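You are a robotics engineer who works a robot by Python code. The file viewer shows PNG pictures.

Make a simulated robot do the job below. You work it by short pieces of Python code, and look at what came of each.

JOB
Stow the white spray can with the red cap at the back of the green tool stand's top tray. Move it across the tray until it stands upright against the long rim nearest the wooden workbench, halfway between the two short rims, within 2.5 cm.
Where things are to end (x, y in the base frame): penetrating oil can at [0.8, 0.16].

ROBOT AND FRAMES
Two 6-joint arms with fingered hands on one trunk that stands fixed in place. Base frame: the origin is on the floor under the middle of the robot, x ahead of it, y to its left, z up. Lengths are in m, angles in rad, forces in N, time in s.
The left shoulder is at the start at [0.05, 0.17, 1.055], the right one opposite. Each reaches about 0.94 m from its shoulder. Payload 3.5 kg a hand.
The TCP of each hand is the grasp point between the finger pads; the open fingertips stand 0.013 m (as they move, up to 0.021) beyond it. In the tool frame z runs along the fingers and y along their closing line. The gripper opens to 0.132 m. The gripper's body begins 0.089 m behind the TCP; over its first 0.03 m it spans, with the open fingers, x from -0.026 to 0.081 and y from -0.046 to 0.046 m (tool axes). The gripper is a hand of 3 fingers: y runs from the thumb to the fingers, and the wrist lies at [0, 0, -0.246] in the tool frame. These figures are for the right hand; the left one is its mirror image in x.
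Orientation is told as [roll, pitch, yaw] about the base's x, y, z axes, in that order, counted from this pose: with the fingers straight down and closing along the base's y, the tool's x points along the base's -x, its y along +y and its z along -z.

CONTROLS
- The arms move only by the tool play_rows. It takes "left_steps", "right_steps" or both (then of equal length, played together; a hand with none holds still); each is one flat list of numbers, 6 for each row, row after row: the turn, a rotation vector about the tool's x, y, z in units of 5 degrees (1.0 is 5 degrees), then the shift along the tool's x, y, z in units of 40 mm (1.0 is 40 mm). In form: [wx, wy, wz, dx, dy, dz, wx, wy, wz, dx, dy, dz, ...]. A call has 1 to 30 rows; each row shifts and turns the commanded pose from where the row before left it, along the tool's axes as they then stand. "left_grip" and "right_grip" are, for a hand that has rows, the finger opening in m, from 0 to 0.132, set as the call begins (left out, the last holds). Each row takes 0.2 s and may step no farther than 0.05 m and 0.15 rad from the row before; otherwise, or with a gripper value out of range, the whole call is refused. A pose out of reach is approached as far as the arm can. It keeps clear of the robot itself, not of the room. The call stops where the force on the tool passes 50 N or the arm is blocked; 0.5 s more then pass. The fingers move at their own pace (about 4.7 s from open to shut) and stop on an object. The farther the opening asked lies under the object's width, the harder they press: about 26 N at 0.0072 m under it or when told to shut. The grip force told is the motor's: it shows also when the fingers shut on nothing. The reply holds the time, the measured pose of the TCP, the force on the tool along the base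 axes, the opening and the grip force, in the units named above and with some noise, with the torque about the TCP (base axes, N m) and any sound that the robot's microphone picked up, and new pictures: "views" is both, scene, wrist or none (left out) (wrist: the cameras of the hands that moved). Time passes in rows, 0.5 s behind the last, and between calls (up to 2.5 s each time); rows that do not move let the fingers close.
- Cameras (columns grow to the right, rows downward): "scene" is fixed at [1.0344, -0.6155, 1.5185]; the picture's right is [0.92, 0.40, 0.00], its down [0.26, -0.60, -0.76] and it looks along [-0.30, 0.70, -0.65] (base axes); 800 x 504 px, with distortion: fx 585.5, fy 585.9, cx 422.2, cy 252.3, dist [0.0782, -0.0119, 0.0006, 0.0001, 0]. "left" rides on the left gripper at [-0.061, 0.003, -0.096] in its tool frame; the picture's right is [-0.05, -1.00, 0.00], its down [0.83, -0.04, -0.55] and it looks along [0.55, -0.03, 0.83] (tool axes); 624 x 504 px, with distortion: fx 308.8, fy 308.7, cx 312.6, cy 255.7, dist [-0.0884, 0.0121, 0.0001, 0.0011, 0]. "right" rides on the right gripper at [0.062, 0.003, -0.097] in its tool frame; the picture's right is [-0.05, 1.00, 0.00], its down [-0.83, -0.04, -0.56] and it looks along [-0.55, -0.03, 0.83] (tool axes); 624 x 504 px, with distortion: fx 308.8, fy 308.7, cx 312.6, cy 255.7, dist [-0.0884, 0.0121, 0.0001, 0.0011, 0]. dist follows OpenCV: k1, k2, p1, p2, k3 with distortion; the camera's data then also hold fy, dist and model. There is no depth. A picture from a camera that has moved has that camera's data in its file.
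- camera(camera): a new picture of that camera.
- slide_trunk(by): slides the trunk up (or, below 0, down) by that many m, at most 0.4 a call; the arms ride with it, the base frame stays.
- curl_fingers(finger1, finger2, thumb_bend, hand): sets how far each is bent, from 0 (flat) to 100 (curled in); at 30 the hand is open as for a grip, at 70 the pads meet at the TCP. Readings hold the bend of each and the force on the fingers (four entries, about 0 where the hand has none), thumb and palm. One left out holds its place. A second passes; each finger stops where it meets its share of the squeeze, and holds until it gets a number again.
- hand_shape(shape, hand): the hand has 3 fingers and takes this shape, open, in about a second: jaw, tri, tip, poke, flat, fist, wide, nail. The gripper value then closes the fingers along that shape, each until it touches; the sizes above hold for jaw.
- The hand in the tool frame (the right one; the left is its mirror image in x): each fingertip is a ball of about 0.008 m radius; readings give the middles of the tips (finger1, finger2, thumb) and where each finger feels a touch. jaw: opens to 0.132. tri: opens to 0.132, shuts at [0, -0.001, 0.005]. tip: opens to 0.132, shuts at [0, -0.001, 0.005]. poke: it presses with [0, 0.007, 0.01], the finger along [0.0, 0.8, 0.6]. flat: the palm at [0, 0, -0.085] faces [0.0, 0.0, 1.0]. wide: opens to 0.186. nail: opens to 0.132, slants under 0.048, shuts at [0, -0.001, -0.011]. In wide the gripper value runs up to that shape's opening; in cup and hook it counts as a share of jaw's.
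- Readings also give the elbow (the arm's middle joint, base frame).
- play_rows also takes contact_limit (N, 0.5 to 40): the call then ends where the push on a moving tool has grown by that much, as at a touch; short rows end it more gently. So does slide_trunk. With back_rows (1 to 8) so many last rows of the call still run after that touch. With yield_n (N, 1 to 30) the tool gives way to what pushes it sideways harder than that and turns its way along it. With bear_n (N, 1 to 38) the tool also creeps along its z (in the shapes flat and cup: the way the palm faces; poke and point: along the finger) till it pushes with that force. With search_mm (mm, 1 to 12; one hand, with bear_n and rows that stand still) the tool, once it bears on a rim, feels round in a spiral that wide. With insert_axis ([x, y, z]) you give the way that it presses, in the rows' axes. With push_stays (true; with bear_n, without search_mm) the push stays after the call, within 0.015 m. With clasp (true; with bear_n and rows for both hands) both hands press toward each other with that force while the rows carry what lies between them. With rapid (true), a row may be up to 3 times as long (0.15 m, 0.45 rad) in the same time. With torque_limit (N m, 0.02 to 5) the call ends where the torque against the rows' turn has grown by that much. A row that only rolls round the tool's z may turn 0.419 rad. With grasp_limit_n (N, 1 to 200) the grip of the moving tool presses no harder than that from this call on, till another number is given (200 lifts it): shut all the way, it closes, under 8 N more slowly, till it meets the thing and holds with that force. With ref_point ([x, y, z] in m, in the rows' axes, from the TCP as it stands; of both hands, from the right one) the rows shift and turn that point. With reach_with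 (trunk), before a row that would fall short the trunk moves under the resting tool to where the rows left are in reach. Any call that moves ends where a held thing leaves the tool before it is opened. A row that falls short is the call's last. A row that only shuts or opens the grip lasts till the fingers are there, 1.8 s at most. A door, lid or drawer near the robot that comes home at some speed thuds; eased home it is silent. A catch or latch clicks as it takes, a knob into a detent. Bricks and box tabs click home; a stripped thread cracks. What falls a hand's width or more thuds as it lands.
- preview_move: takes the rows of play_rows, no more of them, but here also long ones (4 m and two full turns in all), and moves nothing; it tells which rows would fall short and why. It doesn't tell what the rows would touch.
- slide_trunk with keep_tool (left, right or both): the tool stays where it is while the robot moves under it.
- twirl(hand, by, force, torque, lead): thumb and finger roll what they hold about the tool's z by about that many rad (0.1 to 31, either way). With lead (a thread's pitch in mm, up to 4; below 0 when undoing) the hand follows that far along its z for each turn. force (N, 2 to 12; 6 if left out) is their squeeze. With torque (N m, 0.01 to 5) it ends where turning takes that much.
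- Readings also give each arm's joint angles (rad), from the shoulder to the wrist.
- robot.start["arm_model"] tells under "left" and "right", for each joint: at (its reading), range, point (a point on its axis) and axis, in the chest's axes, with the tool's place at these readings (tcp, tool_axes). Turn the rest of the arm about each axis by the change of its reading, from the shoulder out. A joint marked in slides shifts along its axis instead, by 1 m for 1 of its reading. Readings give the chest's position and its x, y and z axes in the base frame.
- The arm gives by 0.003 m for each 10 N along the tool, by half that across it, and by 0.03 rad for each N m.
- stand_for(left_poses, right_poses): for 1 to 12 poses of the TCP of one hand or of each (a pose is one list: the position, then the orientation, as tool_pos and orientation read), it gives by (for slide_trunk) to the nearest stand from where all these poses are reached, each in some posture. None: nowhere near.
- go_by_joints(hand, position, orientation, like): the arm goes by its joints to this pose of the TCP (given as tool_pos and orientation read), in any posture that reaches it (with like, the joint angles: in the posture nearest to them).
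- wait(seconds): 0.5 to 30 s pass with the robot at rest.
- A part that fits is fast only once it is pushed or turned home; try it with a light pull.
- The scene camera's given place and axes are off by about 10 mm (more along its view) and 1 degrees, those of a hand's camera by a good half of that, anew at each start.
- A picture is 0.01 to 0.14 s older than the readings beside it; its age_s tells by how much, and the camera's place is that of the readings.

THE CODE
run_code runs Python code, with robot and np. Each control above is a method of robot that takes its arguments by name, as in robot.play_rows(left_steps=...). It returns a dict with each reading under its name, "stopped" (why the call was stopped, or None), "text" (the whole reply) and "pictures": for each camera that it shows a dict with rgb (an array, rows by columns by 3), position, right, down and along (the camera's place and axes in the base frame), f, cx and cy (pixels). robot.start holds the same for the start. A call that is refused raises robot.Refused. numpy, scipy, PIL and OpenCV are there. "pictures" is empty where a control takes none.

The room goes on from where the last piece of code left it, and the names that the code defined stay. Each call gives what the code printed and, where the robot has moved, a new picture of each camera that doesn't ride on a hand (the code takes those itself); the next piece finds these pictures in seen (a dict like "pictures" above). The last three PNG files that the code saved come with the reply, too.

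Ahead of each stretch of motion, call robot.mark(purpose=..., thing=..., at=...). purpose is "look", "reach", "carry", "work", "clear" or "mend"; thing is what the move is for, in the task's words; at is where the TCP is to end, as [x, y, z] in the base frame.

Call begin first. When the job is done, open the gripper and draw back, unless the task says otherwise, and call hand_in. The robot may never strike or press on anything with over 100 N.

Request:
begin()

```text
The code runs in /workdir/runs/start0.
time: 0.0
left_tool_pos: [0.6207, 0.2726, 1.0713]
left_orientation: [0.001, 0.002, 0.0]
left_wrist_force: [0.4, -0.3, 1.0]
left_wrist_torque: [0.01, 0.02, 0.05]
left_opening: 0.1319
left_grip_force: 0.1
left_shape: jaw
left_bend: [30.0, 30.0, 30.0]
left_finger forces: [0.0, 0.0, 0.0, 0.0, 0.0, 0.0]
left_fingertips: [[-0.0121, 0.0739, 0.0053], [0.0115, 0.0739, 0.0051], [-0.0001, -0.0748, 0.0043]]
left_joint angles: [0.178, 2.0, 0.0, 0.216, 0.0, -2.0, 1.393]
left_elbow: [0.5303, 0.2576, 1.2769]
right_tool_pos: [0.6275, -0.2363, 1.0781]
right_orientation: [0.001, 0.001, 0.002]
right_wrist_force: [-0.2, -0.3, -0.7]
right_wrist_torque: [0.01, 0.01, 0.0]
right_opening: 0.1319
right_grip_force: 0.1
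right_shape: jaw
right_bend: [30.0, 30.0, 30.0]
right_finger forces: [0.0, 0.1, 0.1, 0.0, 0.0, 0.0]
right_fingertips: [[0.0115, 0.0745, 0.0051], [-0.0125, 0.0739, 0.005], [0.0003, -0.0743, 0.0044]]
right_joint angles: [0.117, 2.007, 0.0, 0.22, 0.0, -2.007, -1.686]
right_elbow: [0.5389, -0.2271, 1.2826]
trunk travel left (down, up): [-0.54, 0.17]
chest position: [0.0004, -0.0003, 1.0545]
chest axes: [[1.0, -0.0002, -0.0011], [0.0002, 1.0, 0.0], [0.0011, 0.0, 1.0]]
at 0 s; pictures: scene
```

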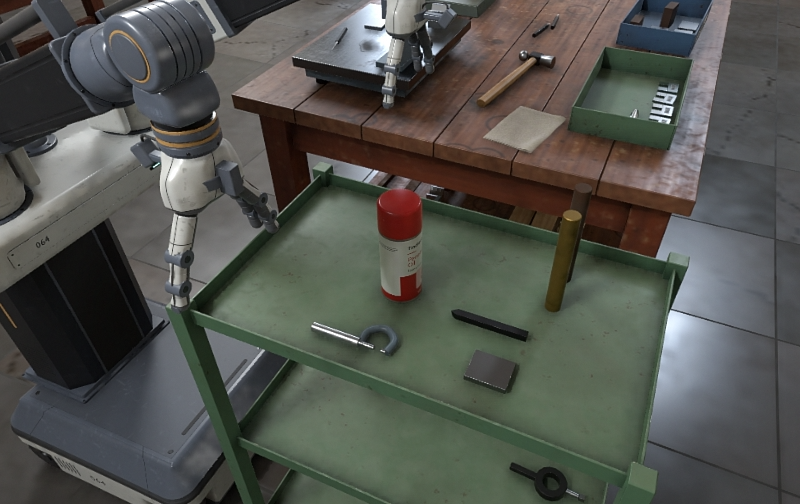

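```python
from PIL import Image
import cv2
print(robot.start.keys())
print(robot.start['arm_model'])
P={}
for c in ['scene','left','right']:
    r=robot.camera(camera=c)
    p=r['pictures'][c]; P[c]=p
    print(c,{k:v for k,v in p.items() if k!='rgb'})
    im=Image.fromarray(p['rgb']); im=im.resize((im.width*2,im.height*2),Image.LANCZOS); im.save(c+'0.png')
```

```text
dict_keys(['stopped', 'text', 'time', 'left_tool_pos', 'left_orientation', 'left_wrist_force', 'left_wrist_torque', 'left_opening', 'left_grip_force', 'left_shape', 'left_bend', 'left_finger forces', 'left_fingertips', 'left_joint angles', 'left_elbow', 'right_tool_pos', 'right_orientation', 'right_wrist_force', 'right_wrist_torque', 'right_opening', 'right_grip_force', 'right_shape', 'right_bend', 'right_finger forces', 'right_fingertips', 'right_joint angles', 'right_elbow', 'trunk travel left (down, up)', 'chest position', 'chest axes', 'pictures', 'arm_model'])
{'left': {'at': [0.17872, 1.99945, 0.0, 0.21625, 0.0, -1.99945, 1.3919], 'range': [[-1.8675, 1.8675], [0.66323, 2.40855], [0.0, 0.0], [0.0, 0.27925], [-2.86234, 2.86234], [-2.00713, 2.00713], [-3.00197, 3.00197]], 'point': [[0.049, 0.17, -0.1292], [0.0489, 0.17, 0.0008], [0.3172, 0.2184, 0.1258], [0.5286, 0.2566, 0.2242], [0.5286, 0.2566, 0.2242], [0.618, 0.2728, 0.2659], [0.6181, 0.2728, 0.2009]], 'axis': [[-0.0011, 0.0, 1.0], [0.1777, -0.9841, 0.0001], [0.0, 0.0, 0.0], [0.8946, 0.1616, 0.4166], [-0.8946, -0.1616, -0.4166], [0.1777, -0.9841, 0.0001], [-0.0011, -0.0001, 1.0]], 'slides': [False, False, False, True, False, False, False], 'tcp': [0.6183, 0.2728, 0.0195], 'tool_axes': [[-1.0, 0.0002, -0.0011], [0.0002, 1.0, 0.0001], [0.0011, 0.0001, -1.0]]}, 'right': {'at': [0.11624, 2.00695, 0.0, 0.21956, 0.0, -2.00695, -1.68686], 'range': [[-1.8675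, 1.8675], [0.66323, 2.40855], [0.0, 0.0], [0.0, 0.27925], [-2.86234, 2.86234], [-2.00713, 2.00713], [-3.00197, 3.00197]], 'point': [[0.049, -0.17, -0.1292], [0.0489, -0.17, 0.0008], [0.3188, -0.2016, 0.1278], [0.5343, -0.2268, 0.2293], [0.5343, -0.2268, 0.2293], [0.6243, -0.2373, 0.2716], [0.6243, -0.2373, 0.2066]], 'axis': [[0.0011, 0.0, -1.0], [-0.116, -0.9933, -0.0002], [0.0, 0.0, 0.0], [0.8998, -0.1051, 0.4235], [0.8998, -0.1051, 0.4235], [-0.116, -0.9933, -0.0002], [0.0011, 0.0, -1.0]], 'slides': [False, False, False, True, False, False, False], 'tcp': [0.6245, -0.2373, 0.0253], 'tool_axes': [[-1.0, 0.0002, -0.0011], [0.0002, 1.0, 0.0], [0.0011, 0.0, -1.0]]}}
scene {'position': array([ 1.0344, -0.6155,  1.5185]), 'right': array([0.9164, 0.4003, 0.    ]), 'down': array([ 0.2608, -0.597 , -0.7587]), 'along': array([-0.3037,  0.6953, -0.6515]), 'f': 585.5, 'cx': 422.2, 'cy': 252.3, 'fy': 585.9, 'dist': array([ 0.0782, -0.0119,  0.0006,  0.0001,  0.    ]), 'model': 'radial', 'age_s': 0.062}
left {'position': array([0.6814, 0.2771, 1.1671]), 'right': array([ 0.0514, -0.9987,  0.0013]), 'down': array([-0.8308, -0.042 ,  0.555 ]), 'along': array([-0.5541, -0.0295, -0.8319]), 'f': 308.8, 'cx': 312.6, 'cy': 255.7, 'fy': 308.7, 'dist': array([-0.0884,  0.0121,  0.0001,  0.0011,  0.    ]), 'model': 'radial', 'age_s': 0.046}
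right {'position': array([ 0.5623, -0.2353,  1.1741]), 'right': array([5.240e-02, 9.986e-01, 6.000e-04]), 'down': array([ 0.8312, -0.0439,  0.5543]), 'along': array([ 0.5535, -0.0285, -0.8323]), 'f': 308.8, 'cx': 312.6, 'cy': 255.7, 'fy': 308.7, 'dist': array([-0.0884,  0.0121,  0.0001,  0.0011,  0.    ]), 'model': 'radial', 'age_s': 0.027}
at 0 s; pictures: scene0.png, left0.png, right0.png
```

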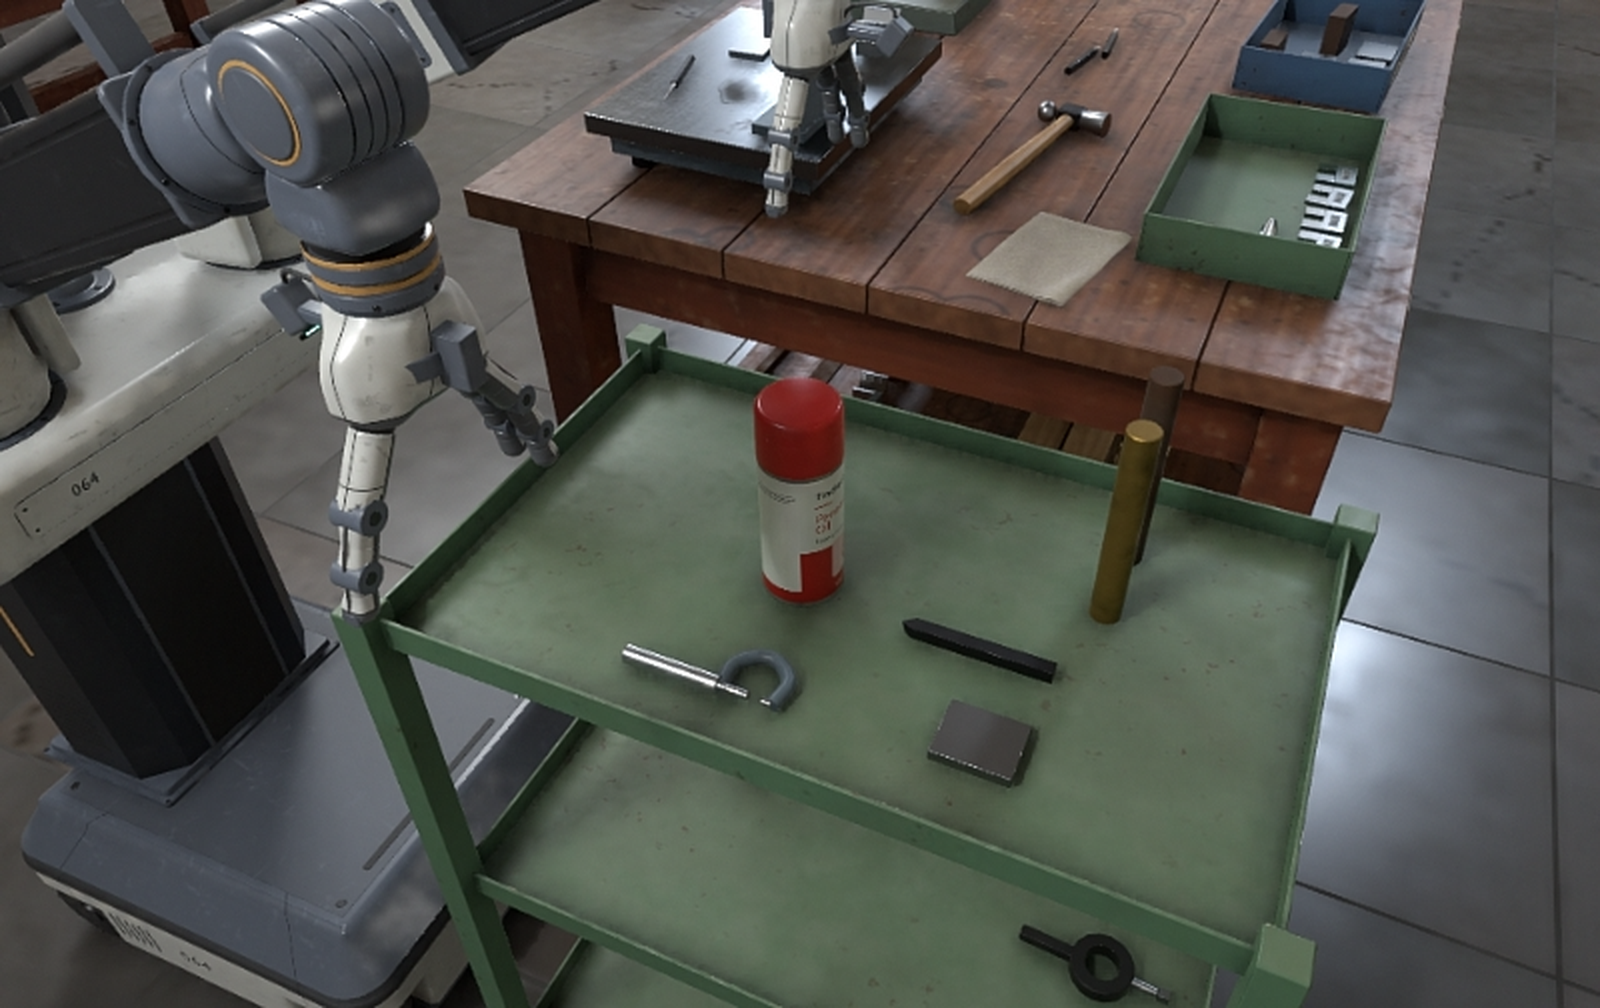

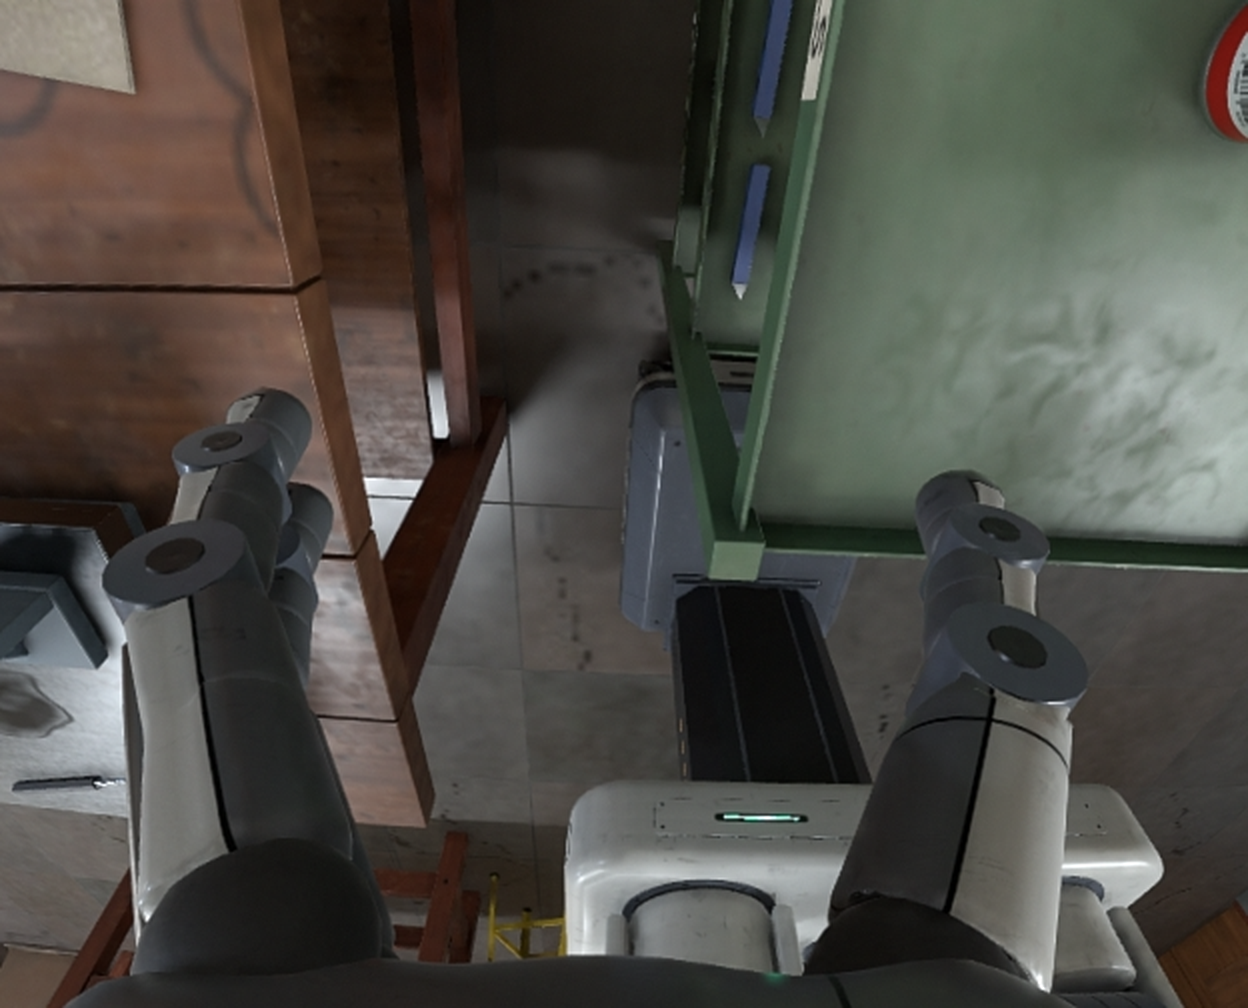

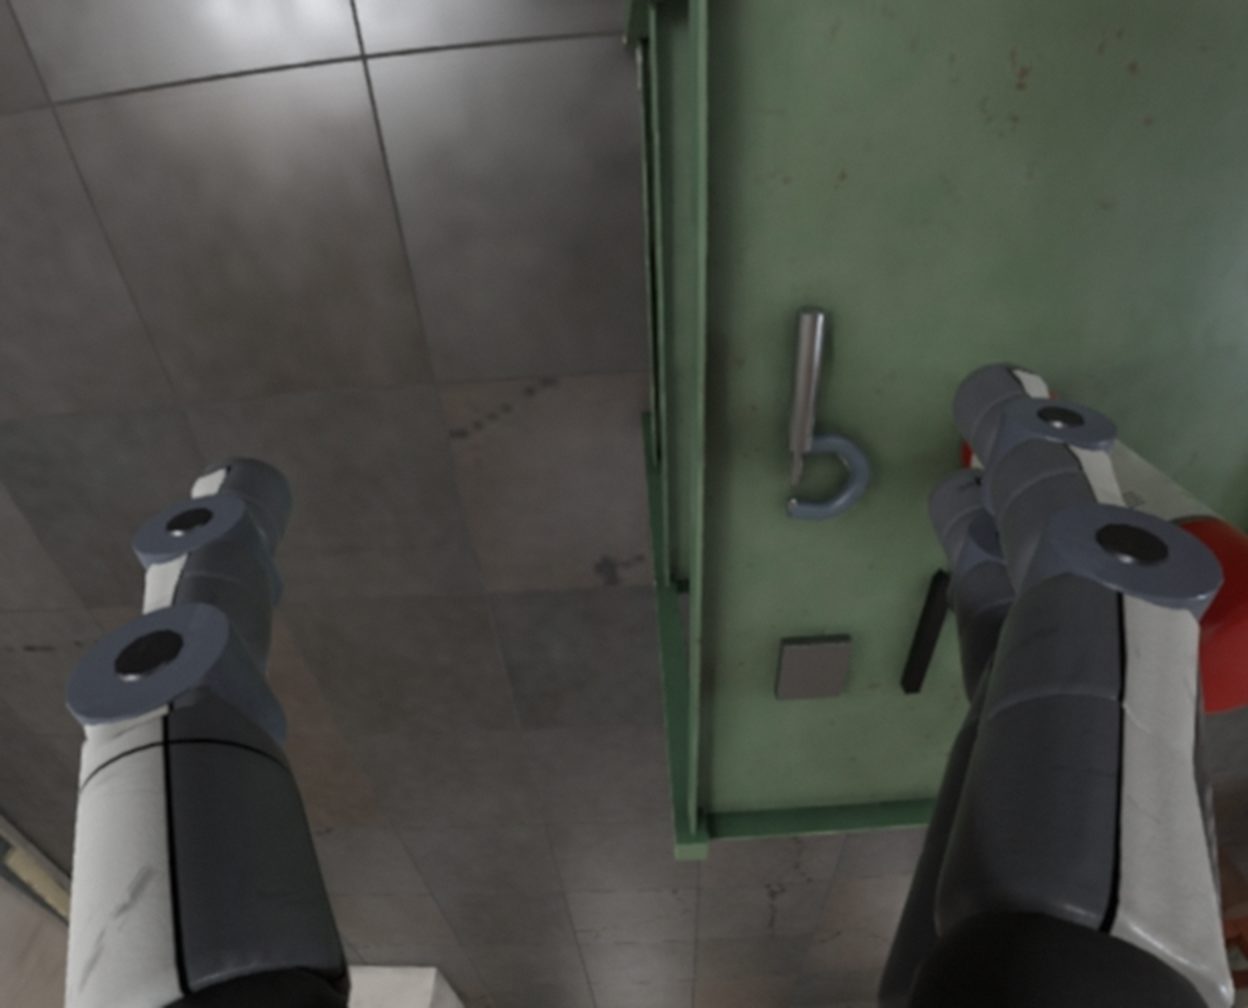

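```python
from PIL import ImageDraw
def ray(p,uv):
    K=np.array([[p['f'],0,p['cx']],[0,p['fy'],p['cy']],[0,0,1]])
    n=cv2.undistortPoints(np.array([[uv]],float),K,np.array(p['dist']))[0,0]
    d=n[0]*np.array(p['right'])+n[1]*np.array(p['down'])+np.array(p['along'])
    return np.array(p['position']),d/np.linalg.norm(d)
def onz(p,uv,z):
    o,d=ray(p,uv); return o+d*(z-o[2])/d[2]
def proj(p,X):
    X=np.atleast_2d(X)-np.array(p['position'])
    C=np.stack([X@p['right'],X@p['down'],X@p['along']],1)
    K=np.array([[p['f'],0,p['cx']],[0,p['fy'],p['cy']],[0,0,1]])
    return cv2.projectPoints(C,np.zeros(3),np.zeros(3),K,np.array(p['dist']))[0][:,0]
def tri(*obs):
    A=np.zeros((3,3));b=np.zeros(3);rs=[]
    for p,uv in obs:
        o,d=ray(p,uv);M=np.eye(3)-np.outer(d,d);A+=M;b+=M@o;rs.append((o,M))
    X=np.linalg.solve(A,b)
    return X.round(4),[round(float(np.linalg.norm(M@(X-o))),4) for o,M in rs]
def crop(p,box,s,name,step=10,pts=None):
    im=Image.fromarray(p['rgb']).crop(box); im=im.resize((im.width*s,im.height*s),Image.BICUBIC)
    d=ImageDraw.Draw(im)
    for x in range((box[0]+step-1)//step*step,box[2],step):
        X=(x-box[0]+.5)*s; d.line([(X,0),(X,8)],fill='yellow'); d.text((X+2,8),str(x),fill='yellow')
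    for y in range((box[1]+step-1)//step*step,box[3],step):
        Y=(y-box[1]+.5)*s; d.line([(0,Y),(8,Y)],fill='yellow'); d.text((10,Y-5),str(y),fill='yellow')
    if pts is not None:
        for u,v in pts:
            X=(u-box[0]+.5)*s;Y=(v-box[1]+.5)*s; d.ellipse([X-1,Y-1,X+1,Y+1],fill='cyan')
    im.save(name)
S,L,R=P['scene'],P['left'],P['right']
h=lambda u,v:((u+.5)/2-.5,(v+.5)/2-.5)
print('post far left top',tri((S,h(645,334)),(L,h(736,560))))
print('post near right top',tri((S,h(1286,955)),(R,h(691,851))))
print('mic end',tri((S,h(626,653)),(R,h(813,312))))
print('block c1',tri((S,h(951,700)),(R,h(851,641))))
print('block c2',tri((S,h(1033,726)),(R,h(843,695))))
print('block c3',tri((S,h(1011,779)),(R,h(777,698))))
print('block c4',tri((S,h(928,751)),(R,h(783,644))))
print('bench corner', tri((S,h(868,284)),(L,h(292,288))))
crop(S,(350,175,450,315),8,'a.png')
```

```text
post far left top (array([0.4669, 0.2034, 0.8959]), [0.0037, 0.0037])
post near right top (array([ 1.1223, -0.2041,  0.8926]), [0.0017, 0.0017])
mic end (array([ 0.6517, -0.1456,  0.8719]), [0.0023, 0.0023])
block c1 (array([ 0.8855, -0.0901,  0.8683]), [0.003, 0.003])
block c2 (array([ 0.9452, -0.0868,  0.8667]), [0.0023, 0.0023])
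block c3 (array([ 0.9443, -0.1372,  0.8677]), [0.0031, 0.0031])
block c4 (array([ 0.8858, -0.1383,  0.8679]), [0.0032, 0.0032])
bench corner (array([0.6022, 0.4379, 0.8615]), [0.0002, 0.0002])
at 0 s; pictures: a.png
```

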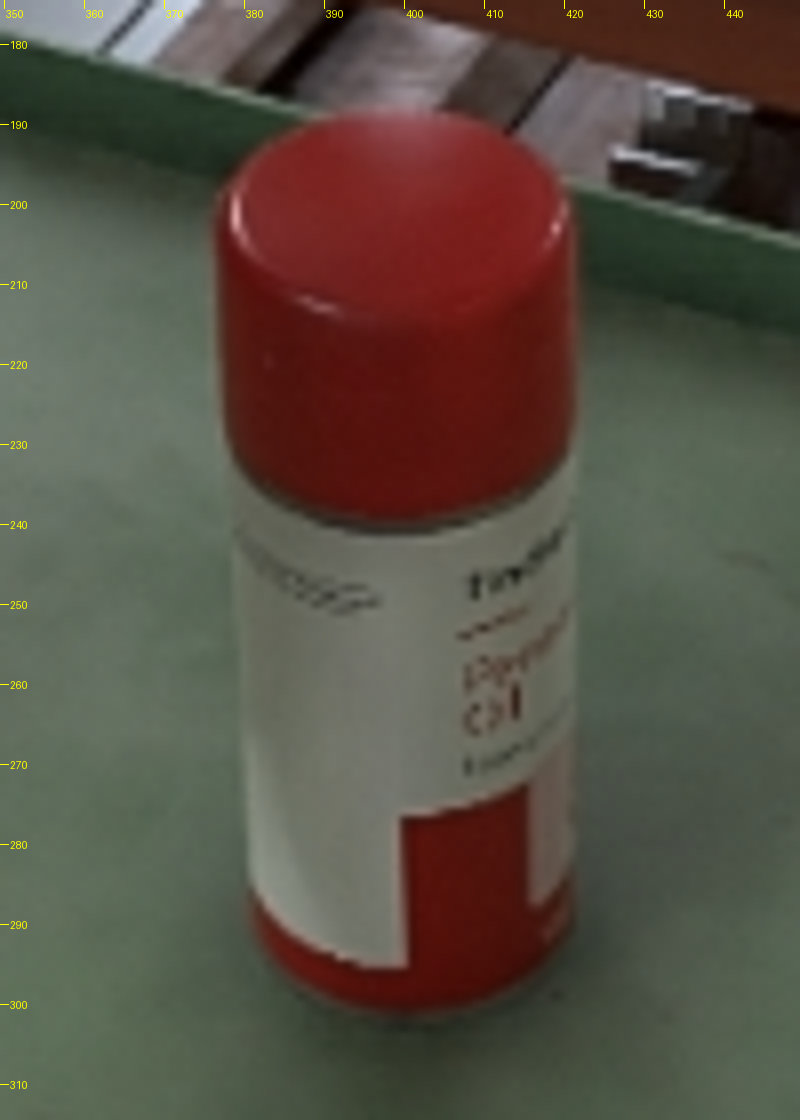

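```python
for z in [0.85,0.857,0.865]:
    print(z,'can front',onz(S,(400,302),z),'l',onz(S,(380.6,286),z),'r',onz(S,(421.5,286),z))
for n,uv in dict(FL=(645,334),FR=(1357,515),NR=(1286,955),NL=(360,608)).items():
    print(n,onz(S,h(*uv),0.894))
print('brass',onz(S,h(1105,612),0.857),'steel',onz(S,h(1132,556),0.857))
def cyl(c,r,z0,z1):
    a=np.linspace(0,2*np.pi,60)
    return np.concatenate([np.stack([c[0]+r*np.cos(a),c[1]+r*np.sin(a),0*a+z],1) for z in (z0,z1)])
c=onz(S,(401,286),0.857);print(c)
for z in [1.0,1.01,1.02,1.03,1.04]: print(onz(S,(399,200.5),z))
print('left cam can edge',onz(L,h(1205,80),0.857),onz(L,h(1247,142),0.857))
print('right cam can edge',onz(R,h(963,455),0.857))
crop(L,(524,0,624,100),8,'a.png',pts=proj(L,cyl(c,0.033,0.857,1.02)))
crop(R,(444,170,624,370),5,'b.png',pts=proj(R,cyl(c,0.033,0.857,1.02)))
crop(S,(350,175,450,315),8,'c.png',pts=proj(S,cyl(c,0.033,0.857,1.02)))
```

```text
0.85 can front [ 0.73898798 -0.02756975  0.85      ] l [ 0.69416403 -0.00714394  0.85      ] r [0.75569922 0.01969828 0.85      ]
0.857 can front [ 0.7420813  -0.03372609  0.857     ] l [ 0.69772671 -0.01351416  0.857     ] r [0.75861755 0.01304699 0.857     ]
0.865 can front [ 0.74561652 -0.0407619   0.865     ] l [ 0.70179834 -0.02079442  0.865     ] r [0.76195279 0.00544551 0.865     ]
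FL [0.46020216 0.20864164 0.894     ]
FR [1.12323593 0.20387999 0.894     ]
NR [ 1.12259863 -0.20303548  0.894     ]
NL [ 0.46348767 -0.19749415  0.894     ]
brass [0.96331626 0.05448451 0.857     ] steel [0.967842   0.12615404 0.857     ]
[ 7.28093049e-01 -2.77323506e-04  8.57000000e-01]
[0.71233575 0.03406683 1.        ]
[0.71854721 0.02153902 1.01      ]
[0.72475867 0.00901121 1.02      ]
[ 0.73097013 -0.00351659  1.03      ]
[ 0.73718159 -0.0160444   1.04      ]
left cam can edge [0.71982724 0.01990378 0.857     ] [ 0.69859152 -0.01447653  0.857     ]
right cam can edge [ 0.74306664 -0.04338514  0.857     ]
at 0 s; pictures: a.png, b.png, c.png
```

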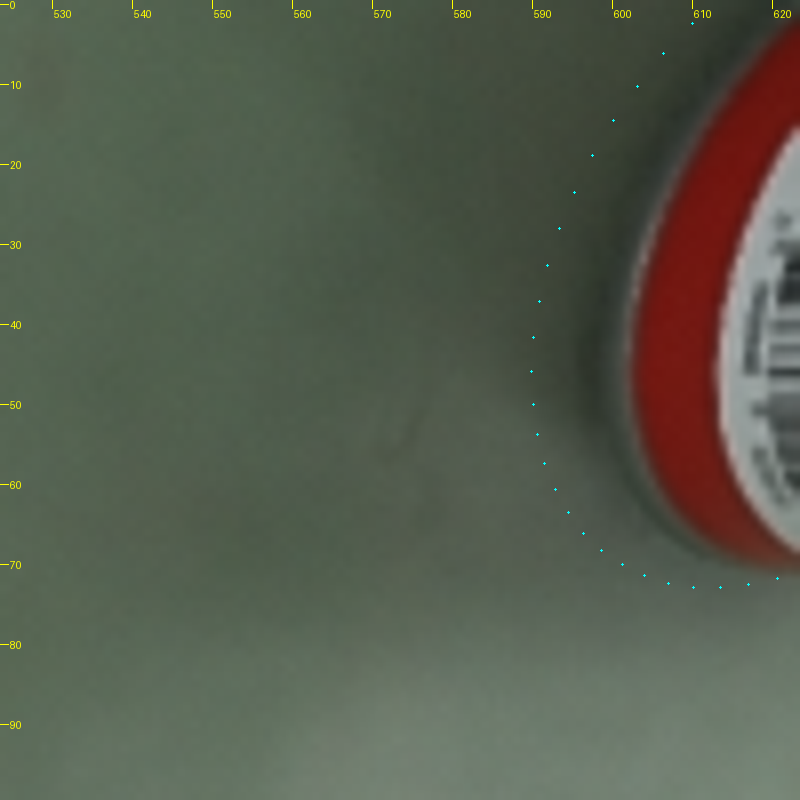

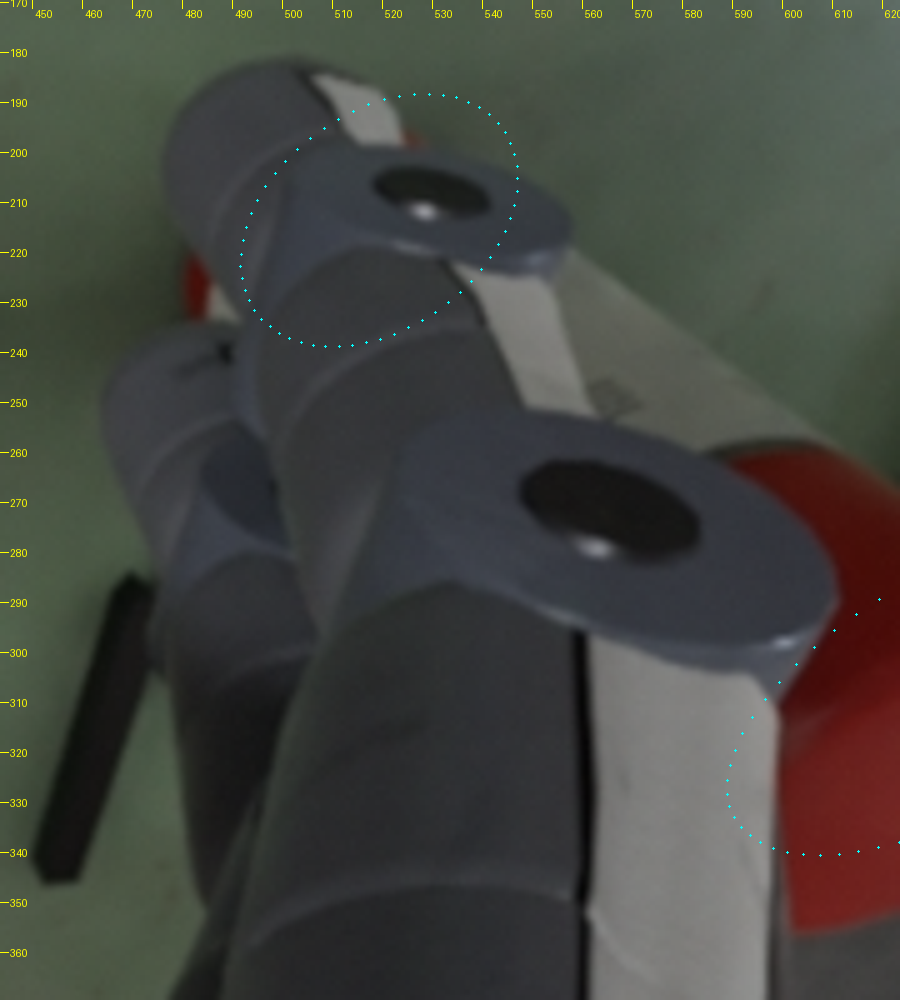

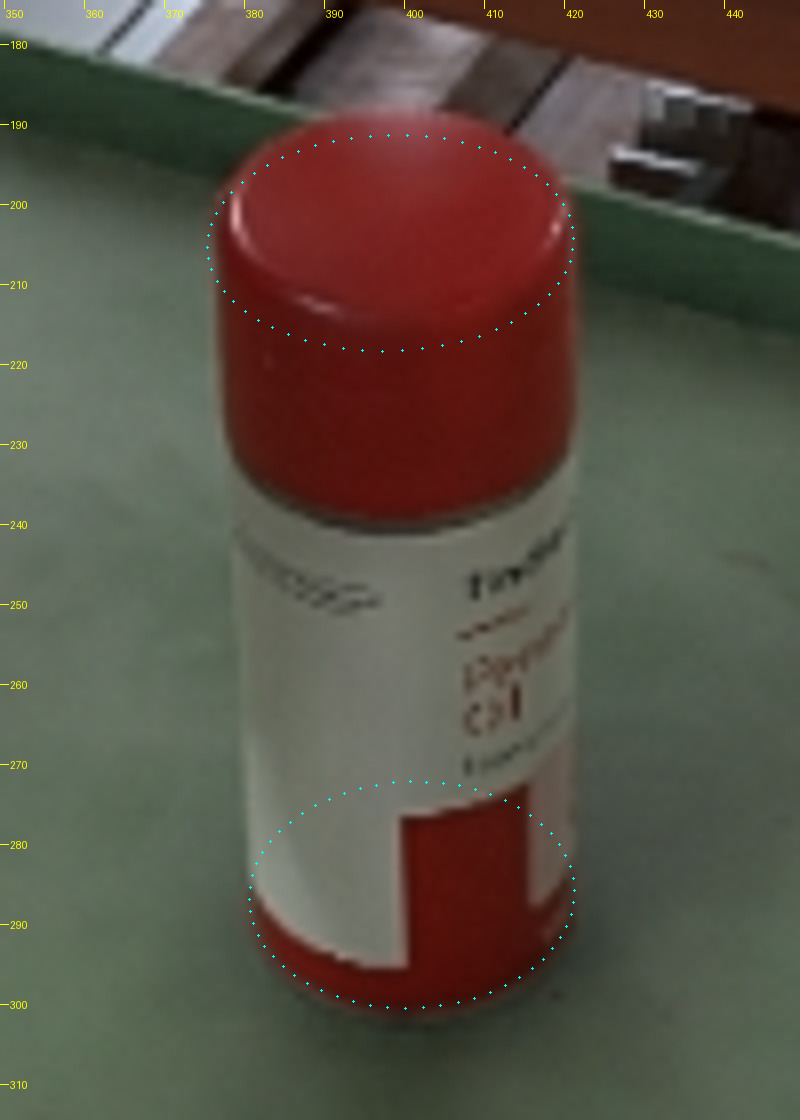

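```python
from scipy.spatial.transform import Rotation as Rot, Slerp
R0=np.diag([-1.,1,-1])
def RM(o): return Rot.from_euler('xyz',o).as_matrix()@R0
def rows_from(p,Rm,poses):
    out=[]
    for q,Q in poses:
        out+=list(Rot.from_matrix(Rm.T@Q).as_rotvec()/np.radians(5))+list(Rm.T@(q-p)/0.04)
        p,Rm=q,Q
    return [float(v) for v in out]
def ease(n):
    t=np.arange(1,n+1)/n; return 3*t**2-2*t**3
def bez(pts,s):
    pts=[np.array(p,float) for p in pts]
    while len(pts)>1: pts=[(1-s)*a+s*b for a,b in zip(pts[:-1],pts[1:])]
    return pts[0]
def path(pts,Ra,Rb,n):
    sl=Slerp([0,1],Rot.from_matrix([Ra,Rb]))
    return [(bez(pts,s),sl(min(s,1)).as_matrix()) for s in ease(n)]
for z in (0.97,0.98,0.99): print('cap lower edge',onz(S,(398,239.5),z))
can=np.array([0.732,-0.010])
og=[0,np.radians(-60),np.radians(-5)]; Rg=RM(og)
p0=np.array(robot.start['left_tool_pos']); Ra=RM(robot.start['left_orientation'])
pre=np.array([0.660,-0.003,1.005]); g=np.array([*can,0.947])
A=path([p0,[0.625,0.15,1.06],[0.625,0.02,1.035],pre],Ra,Rg,13)
for q,Q in A:
    w=q-0.246*Q[:,2]; th=q+Q@[0,-0.075,0.004]
    print(q.round(3),'wrist d',round(np.linalg.norm(w-[0.049,0.17,1.055]),3),'thumb gap',round(np.linalg.norm(th[:2]-can)-0.033-0.01,3),th[2].round(3))
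B=path([pre,g],Rg,Rg,5)+path([g,[0.8,0.16,0.952]],Rg,Rg,8)
print(robot.preview_move(left_steps=rows_from(p0,Ra,A+B))['text'])
```

```text
cap lower edge [ 0.73440121 -0.01786921  0.97      ]
cap lower edge [ 0.73987065 -0.02876494  0.98      ]
cap lower edge [ 0.74534009 -0.03966067  0.99      ]
[0.621 0.266 1.071] wrist d 0.633 thumb gap 0.187 1.067
[0.621 0.249 1.069] wrist d 0.619 thumb gap 0.172 1.065
[0.622 0.223 1.066] wrist d 0.599 thumb gap 0.149 1.062
[0.623 0.19  1.062] wrist d 0.573 thumb gap 0.123 1.058
[0.625 0.153 1.056] wrist d 0.545 thumb gap 0.096 1.053
[0.627 0.115 1.049] wrist d 0.518 thumb gap 0.074 1.046
[0.631 0.08  1.041] wrist d 0.493 thumb gap 0.061 1.039
[0.635 0.051 1.033] wrist d 0.472 thumb gap 0.057 1.03
[0.641 0.028 1.024] wrist d 0.456 thumb gap 0.057 1.022
[0.648 0.012 1.017] wrist d 0.445 thumb gap 0.059 1.015
[0.654 0.003 1.011] wrist d 0.438 thumb gap 0.059 1.009
[ 0.658 -0.002  1.007] wrist d 0.435 thumb gap 0.059 1.005
[ 0.66  -0.003  1.005] wrist d 0.434 thumb gap 0.058 1.003
every row is in reach
left fingertips at the last pose, as now bent (base frame): [[0.816, 0.233, 0.962], [0.804, 0.234, 0.941], [0.796, 0.085, 0.952]]
at 0 s; pictures: scene
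```

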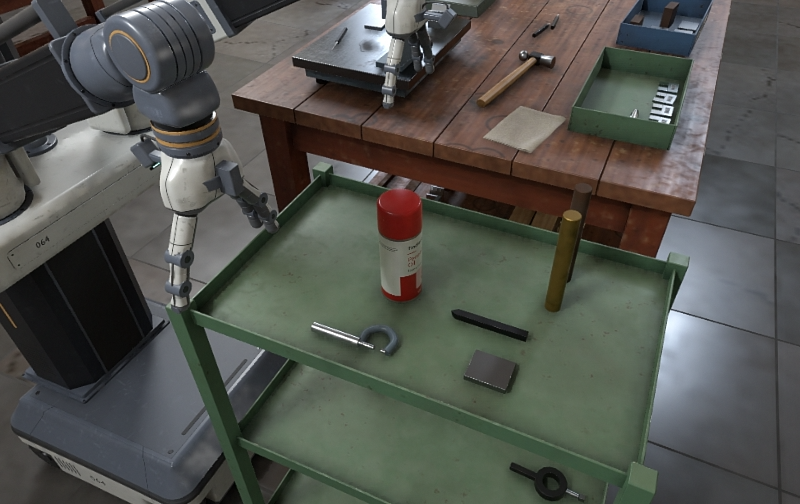

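```python
robot.mark(purpose='reach',thing='white spray can with the red cap',at=[float(v) for v in g])
r=robot.play_rows(left_steps=rows_from(p0,Ra,A),left_grip=0.12,views='both')
print(r['text'])
L1=r['pictures']['left'];S1=r['pictures']['scene']; r1=r
crop(L1,(0,0,624,504),2,'a.png',step=50,pts=proj(L1,np.concatenate([cyl(can,0.033,0.857,0.983),cyl(can,0.033,1.025,1.025)])))
```

```text
time: 3.9
left_tool_pos: [0.6577, -0.0027, 1.0081]
left_orientation: [-0.002, -1.048, -0.087]
left_wrist_force: [-0.2, -0.8, 0.0]
left_wrist_torque: [0.02, -0.01, 0.0]
left_opening: 0.119
left_grip_force: 0.0
left_shape: jaw
left_bend: [34.0, 34.0, 34.0]
left_finger forces: [0.0, 0.0, 0.0, 0.1, 0.1, 0.1]
left_fingertips: [[-0.0126, 0.0683, 0.0057], [0.0117, 0.0679, 0.005], [-0.0002, -0.0687, 0.0037]]
left_joint angles: [-0.37, 1.751, 0.0, 0.01, -0.36, -0.752, 1.983]
left_elbow: [0.354, 0.0516, 1.1138]
right_tool_pos: [0.6277, -0.2363, 1.0783]
right_orientation: [0.001, 0.001, 0.002]
right_wrist_force: [0.7, 0.1, -0.5]
right_wrist_torque: [0.01, 0.0, -0.01]
right_opening: 0.1319
right_grip_force: 0.1
right_shape: jaw
right_bend: [30.0, 30.0, 30.0]
right_finger forces: [0.1, 0.1, 0.1, 0.0, 0.0, 0.0]
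right_fingertips: [[0.0115, 0.0745, 0.0051], [-0.0125, 0.0739, 0.005], [0.0003, -0.0743, 0.0044]]
right_joint angles: [0.115, 2.007, 0.0, 0.22, 0.0, -2.007, -1.686]
right_elbow: [0.5351, -0.2283, 1.2857]
left joints allow a turn about the tool's z of: [4.887, -1.047]
trunk travel left (down, up): [-0.54, 0.17]
chest position: [0.0003, -0.0006, 1.0545]
chest axes: [[1.0, 0.0, -0.0009], [0.0, 1.0, 0.0003], [0.0009, -0.0003, 1.0]]
at 4 s; pictures: scene, a.png
```

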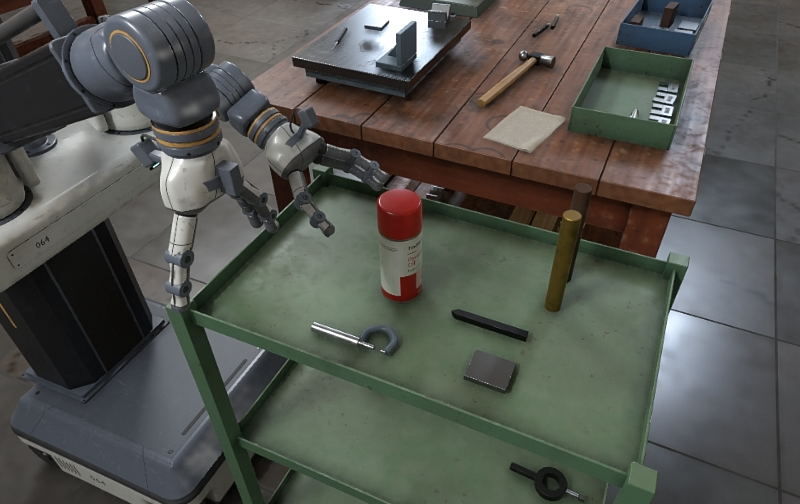

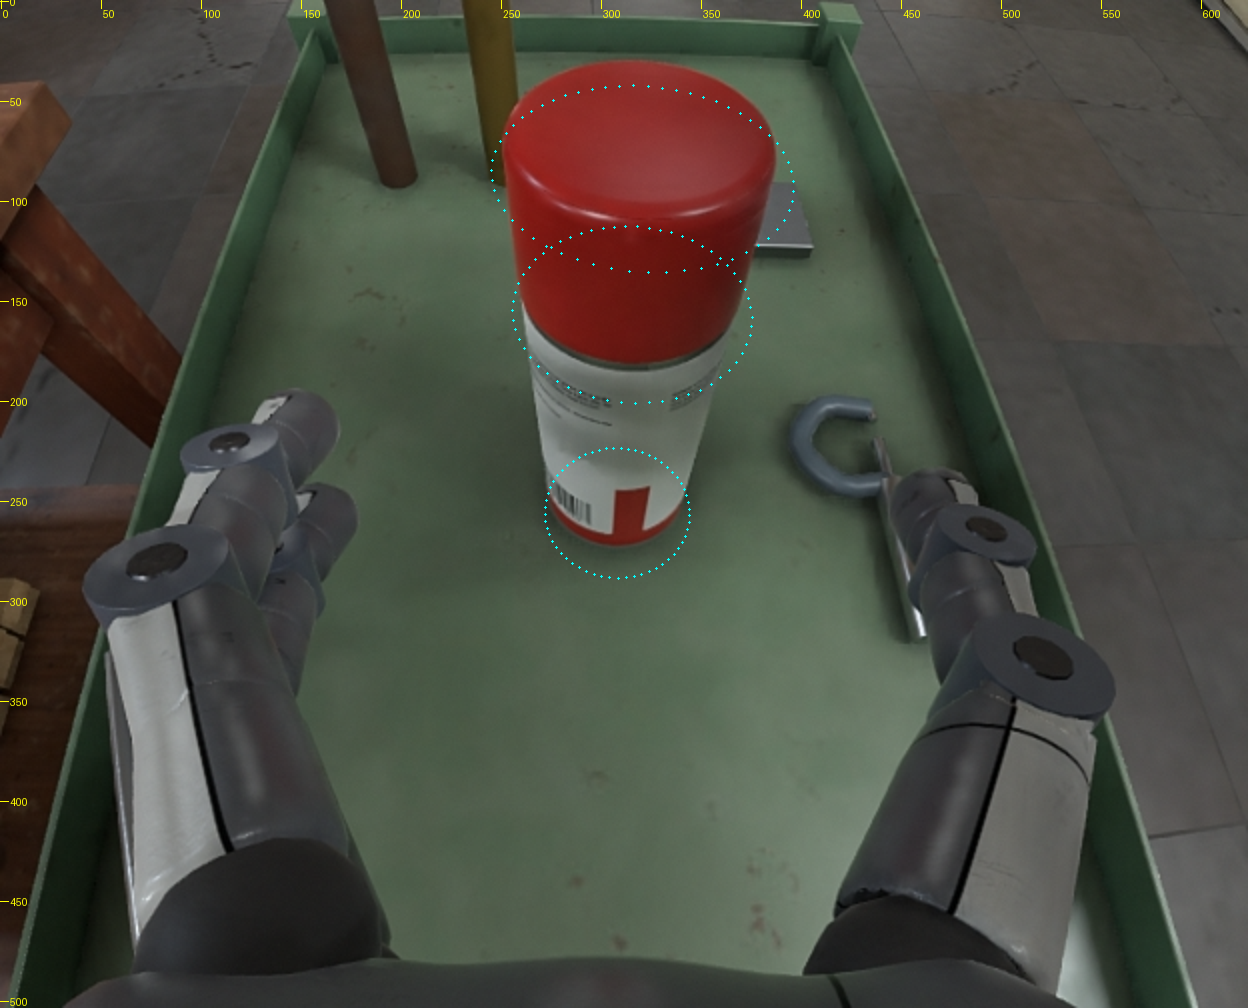

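```python
crop(L1,(230,20,450,290),5,'a.png')
crop(S1,(290,150,420,250),9,'b.png')
crop(S1,(530,170,710,320),7,'c.png')
```

```text
at 4 s; pictures: a.png, b.png, c.png
```

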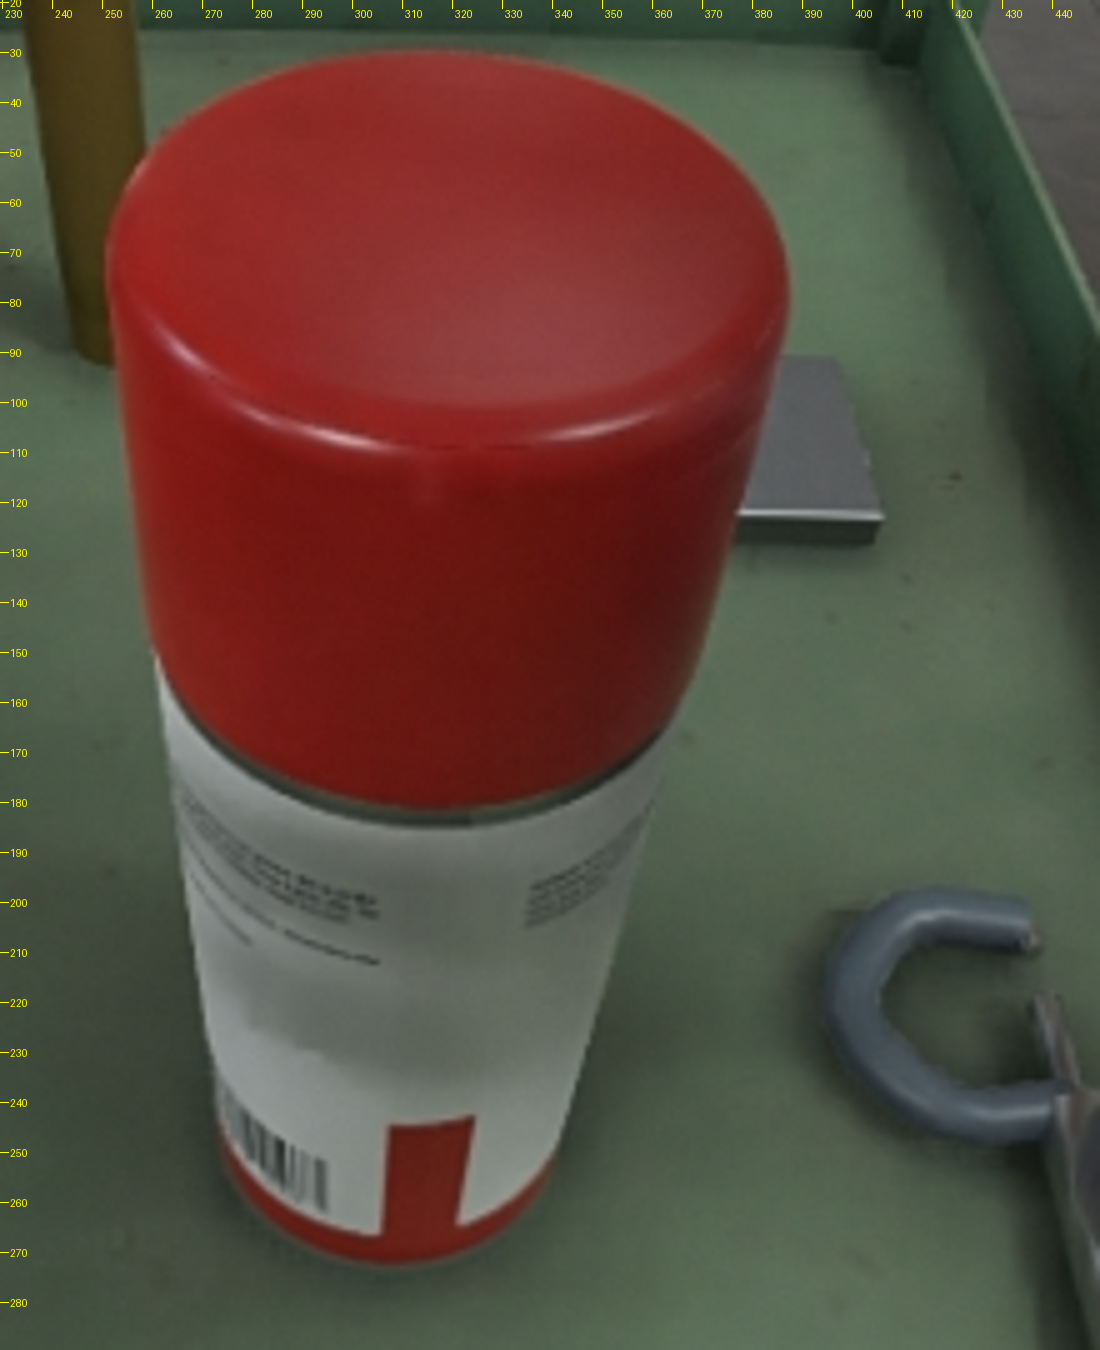

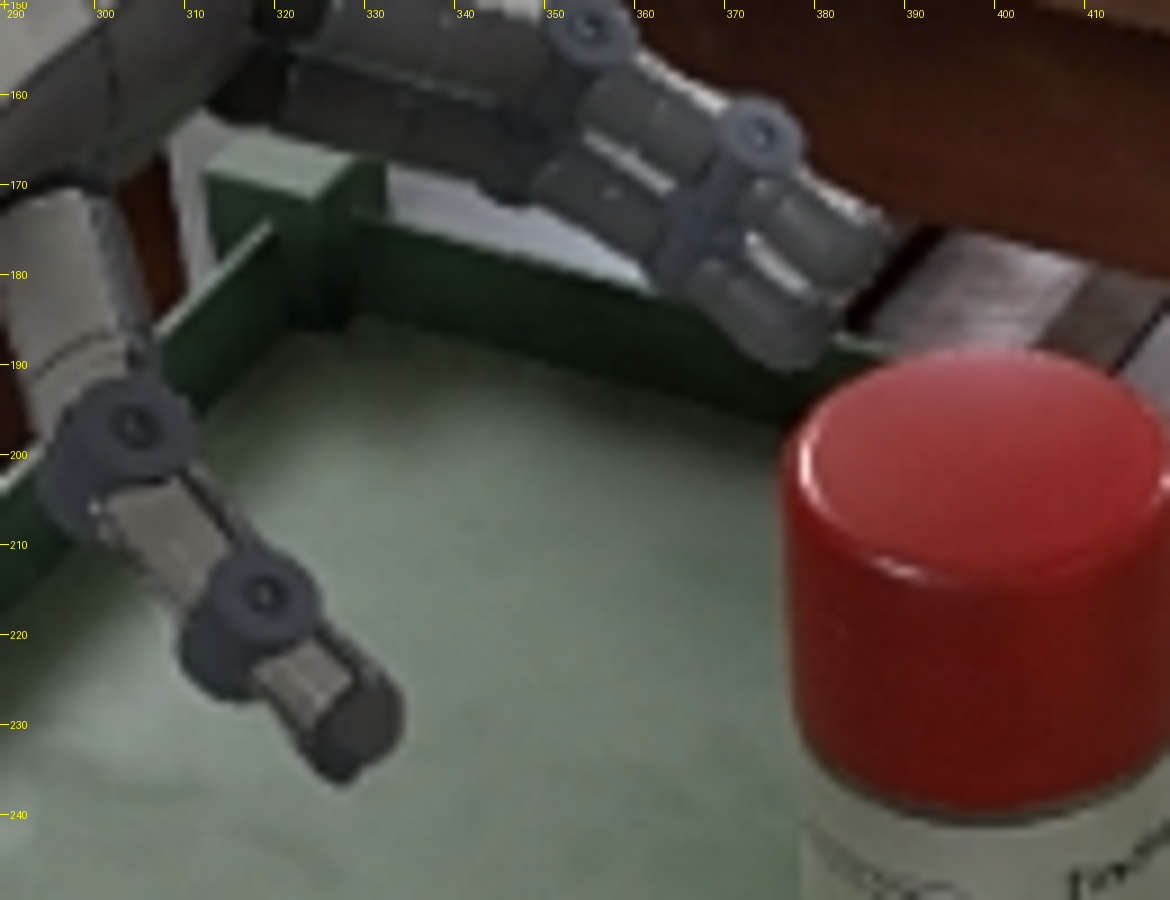

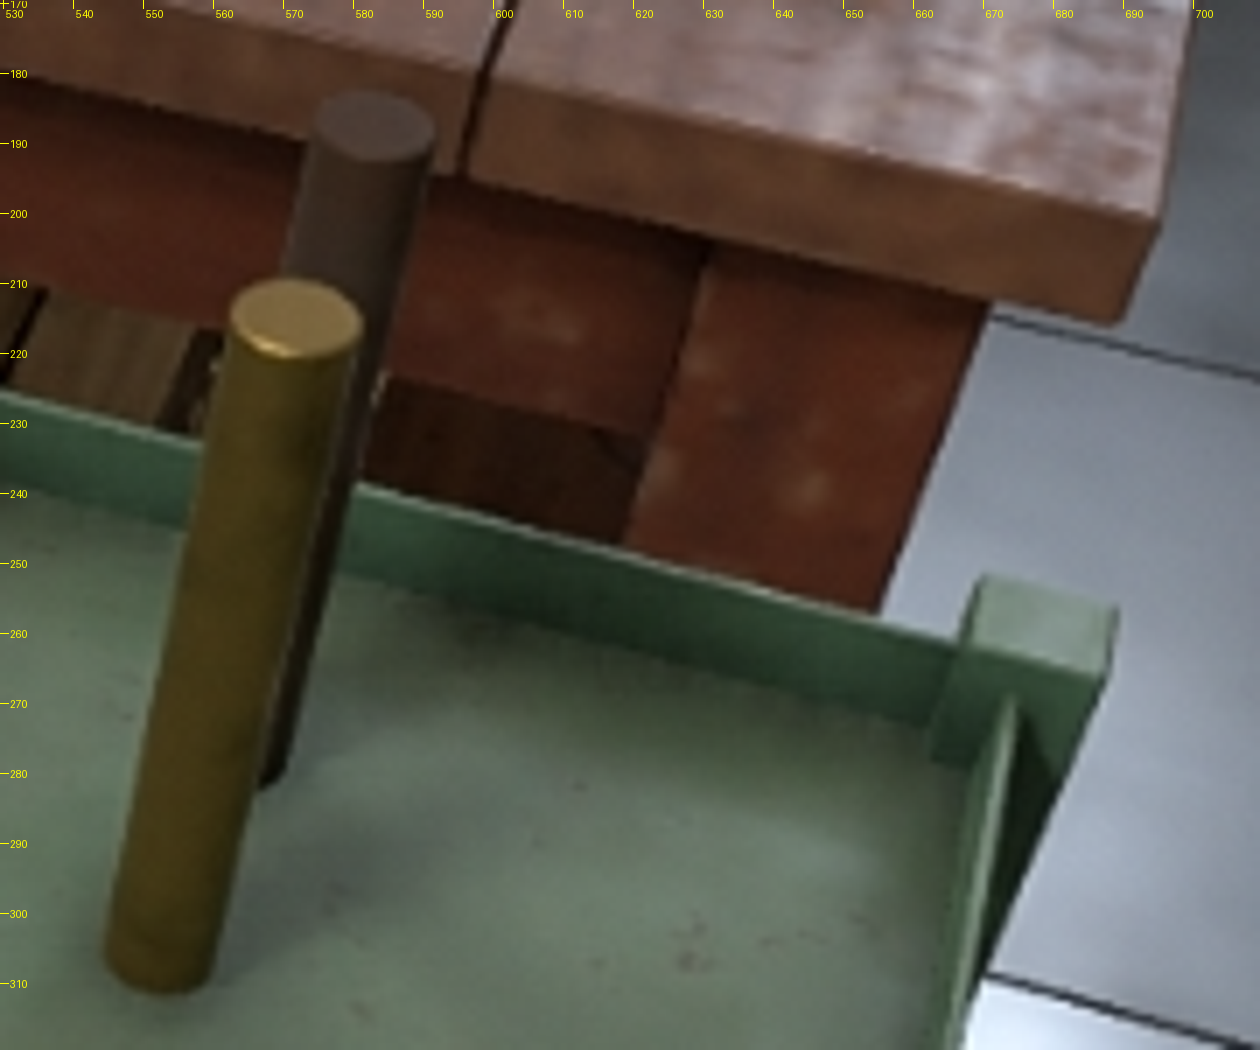

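```python
def montage(items,name):
    ims=[]
    for p,box,s in items:
        crop(p,box,s,'t.jpg'); ims.append(Image.open('t.jpg').copy())
    W=sum(i.width for i in ims);H=max(i.height for i in ims);M=Image.new('RGB',(W,H));x=0
    for i in ims: M.paste(i,(x,0));x+=i.width
    M.save(name)
montage([(L1,(130,0,190,60),10),(L1,(390,0,450,60),10)],'a.png')
montage([(S1,(610,445,670,504),10),(R,(320,395,380,455),10),(L,(340,245,400,305),10)],'b.png')
montage([(S1,(460,340,525,400),10),(R,(378,305,438,365),10)],'c.png')
```

```text
at 4 s; pictures: a.png, b.png, c.png
```

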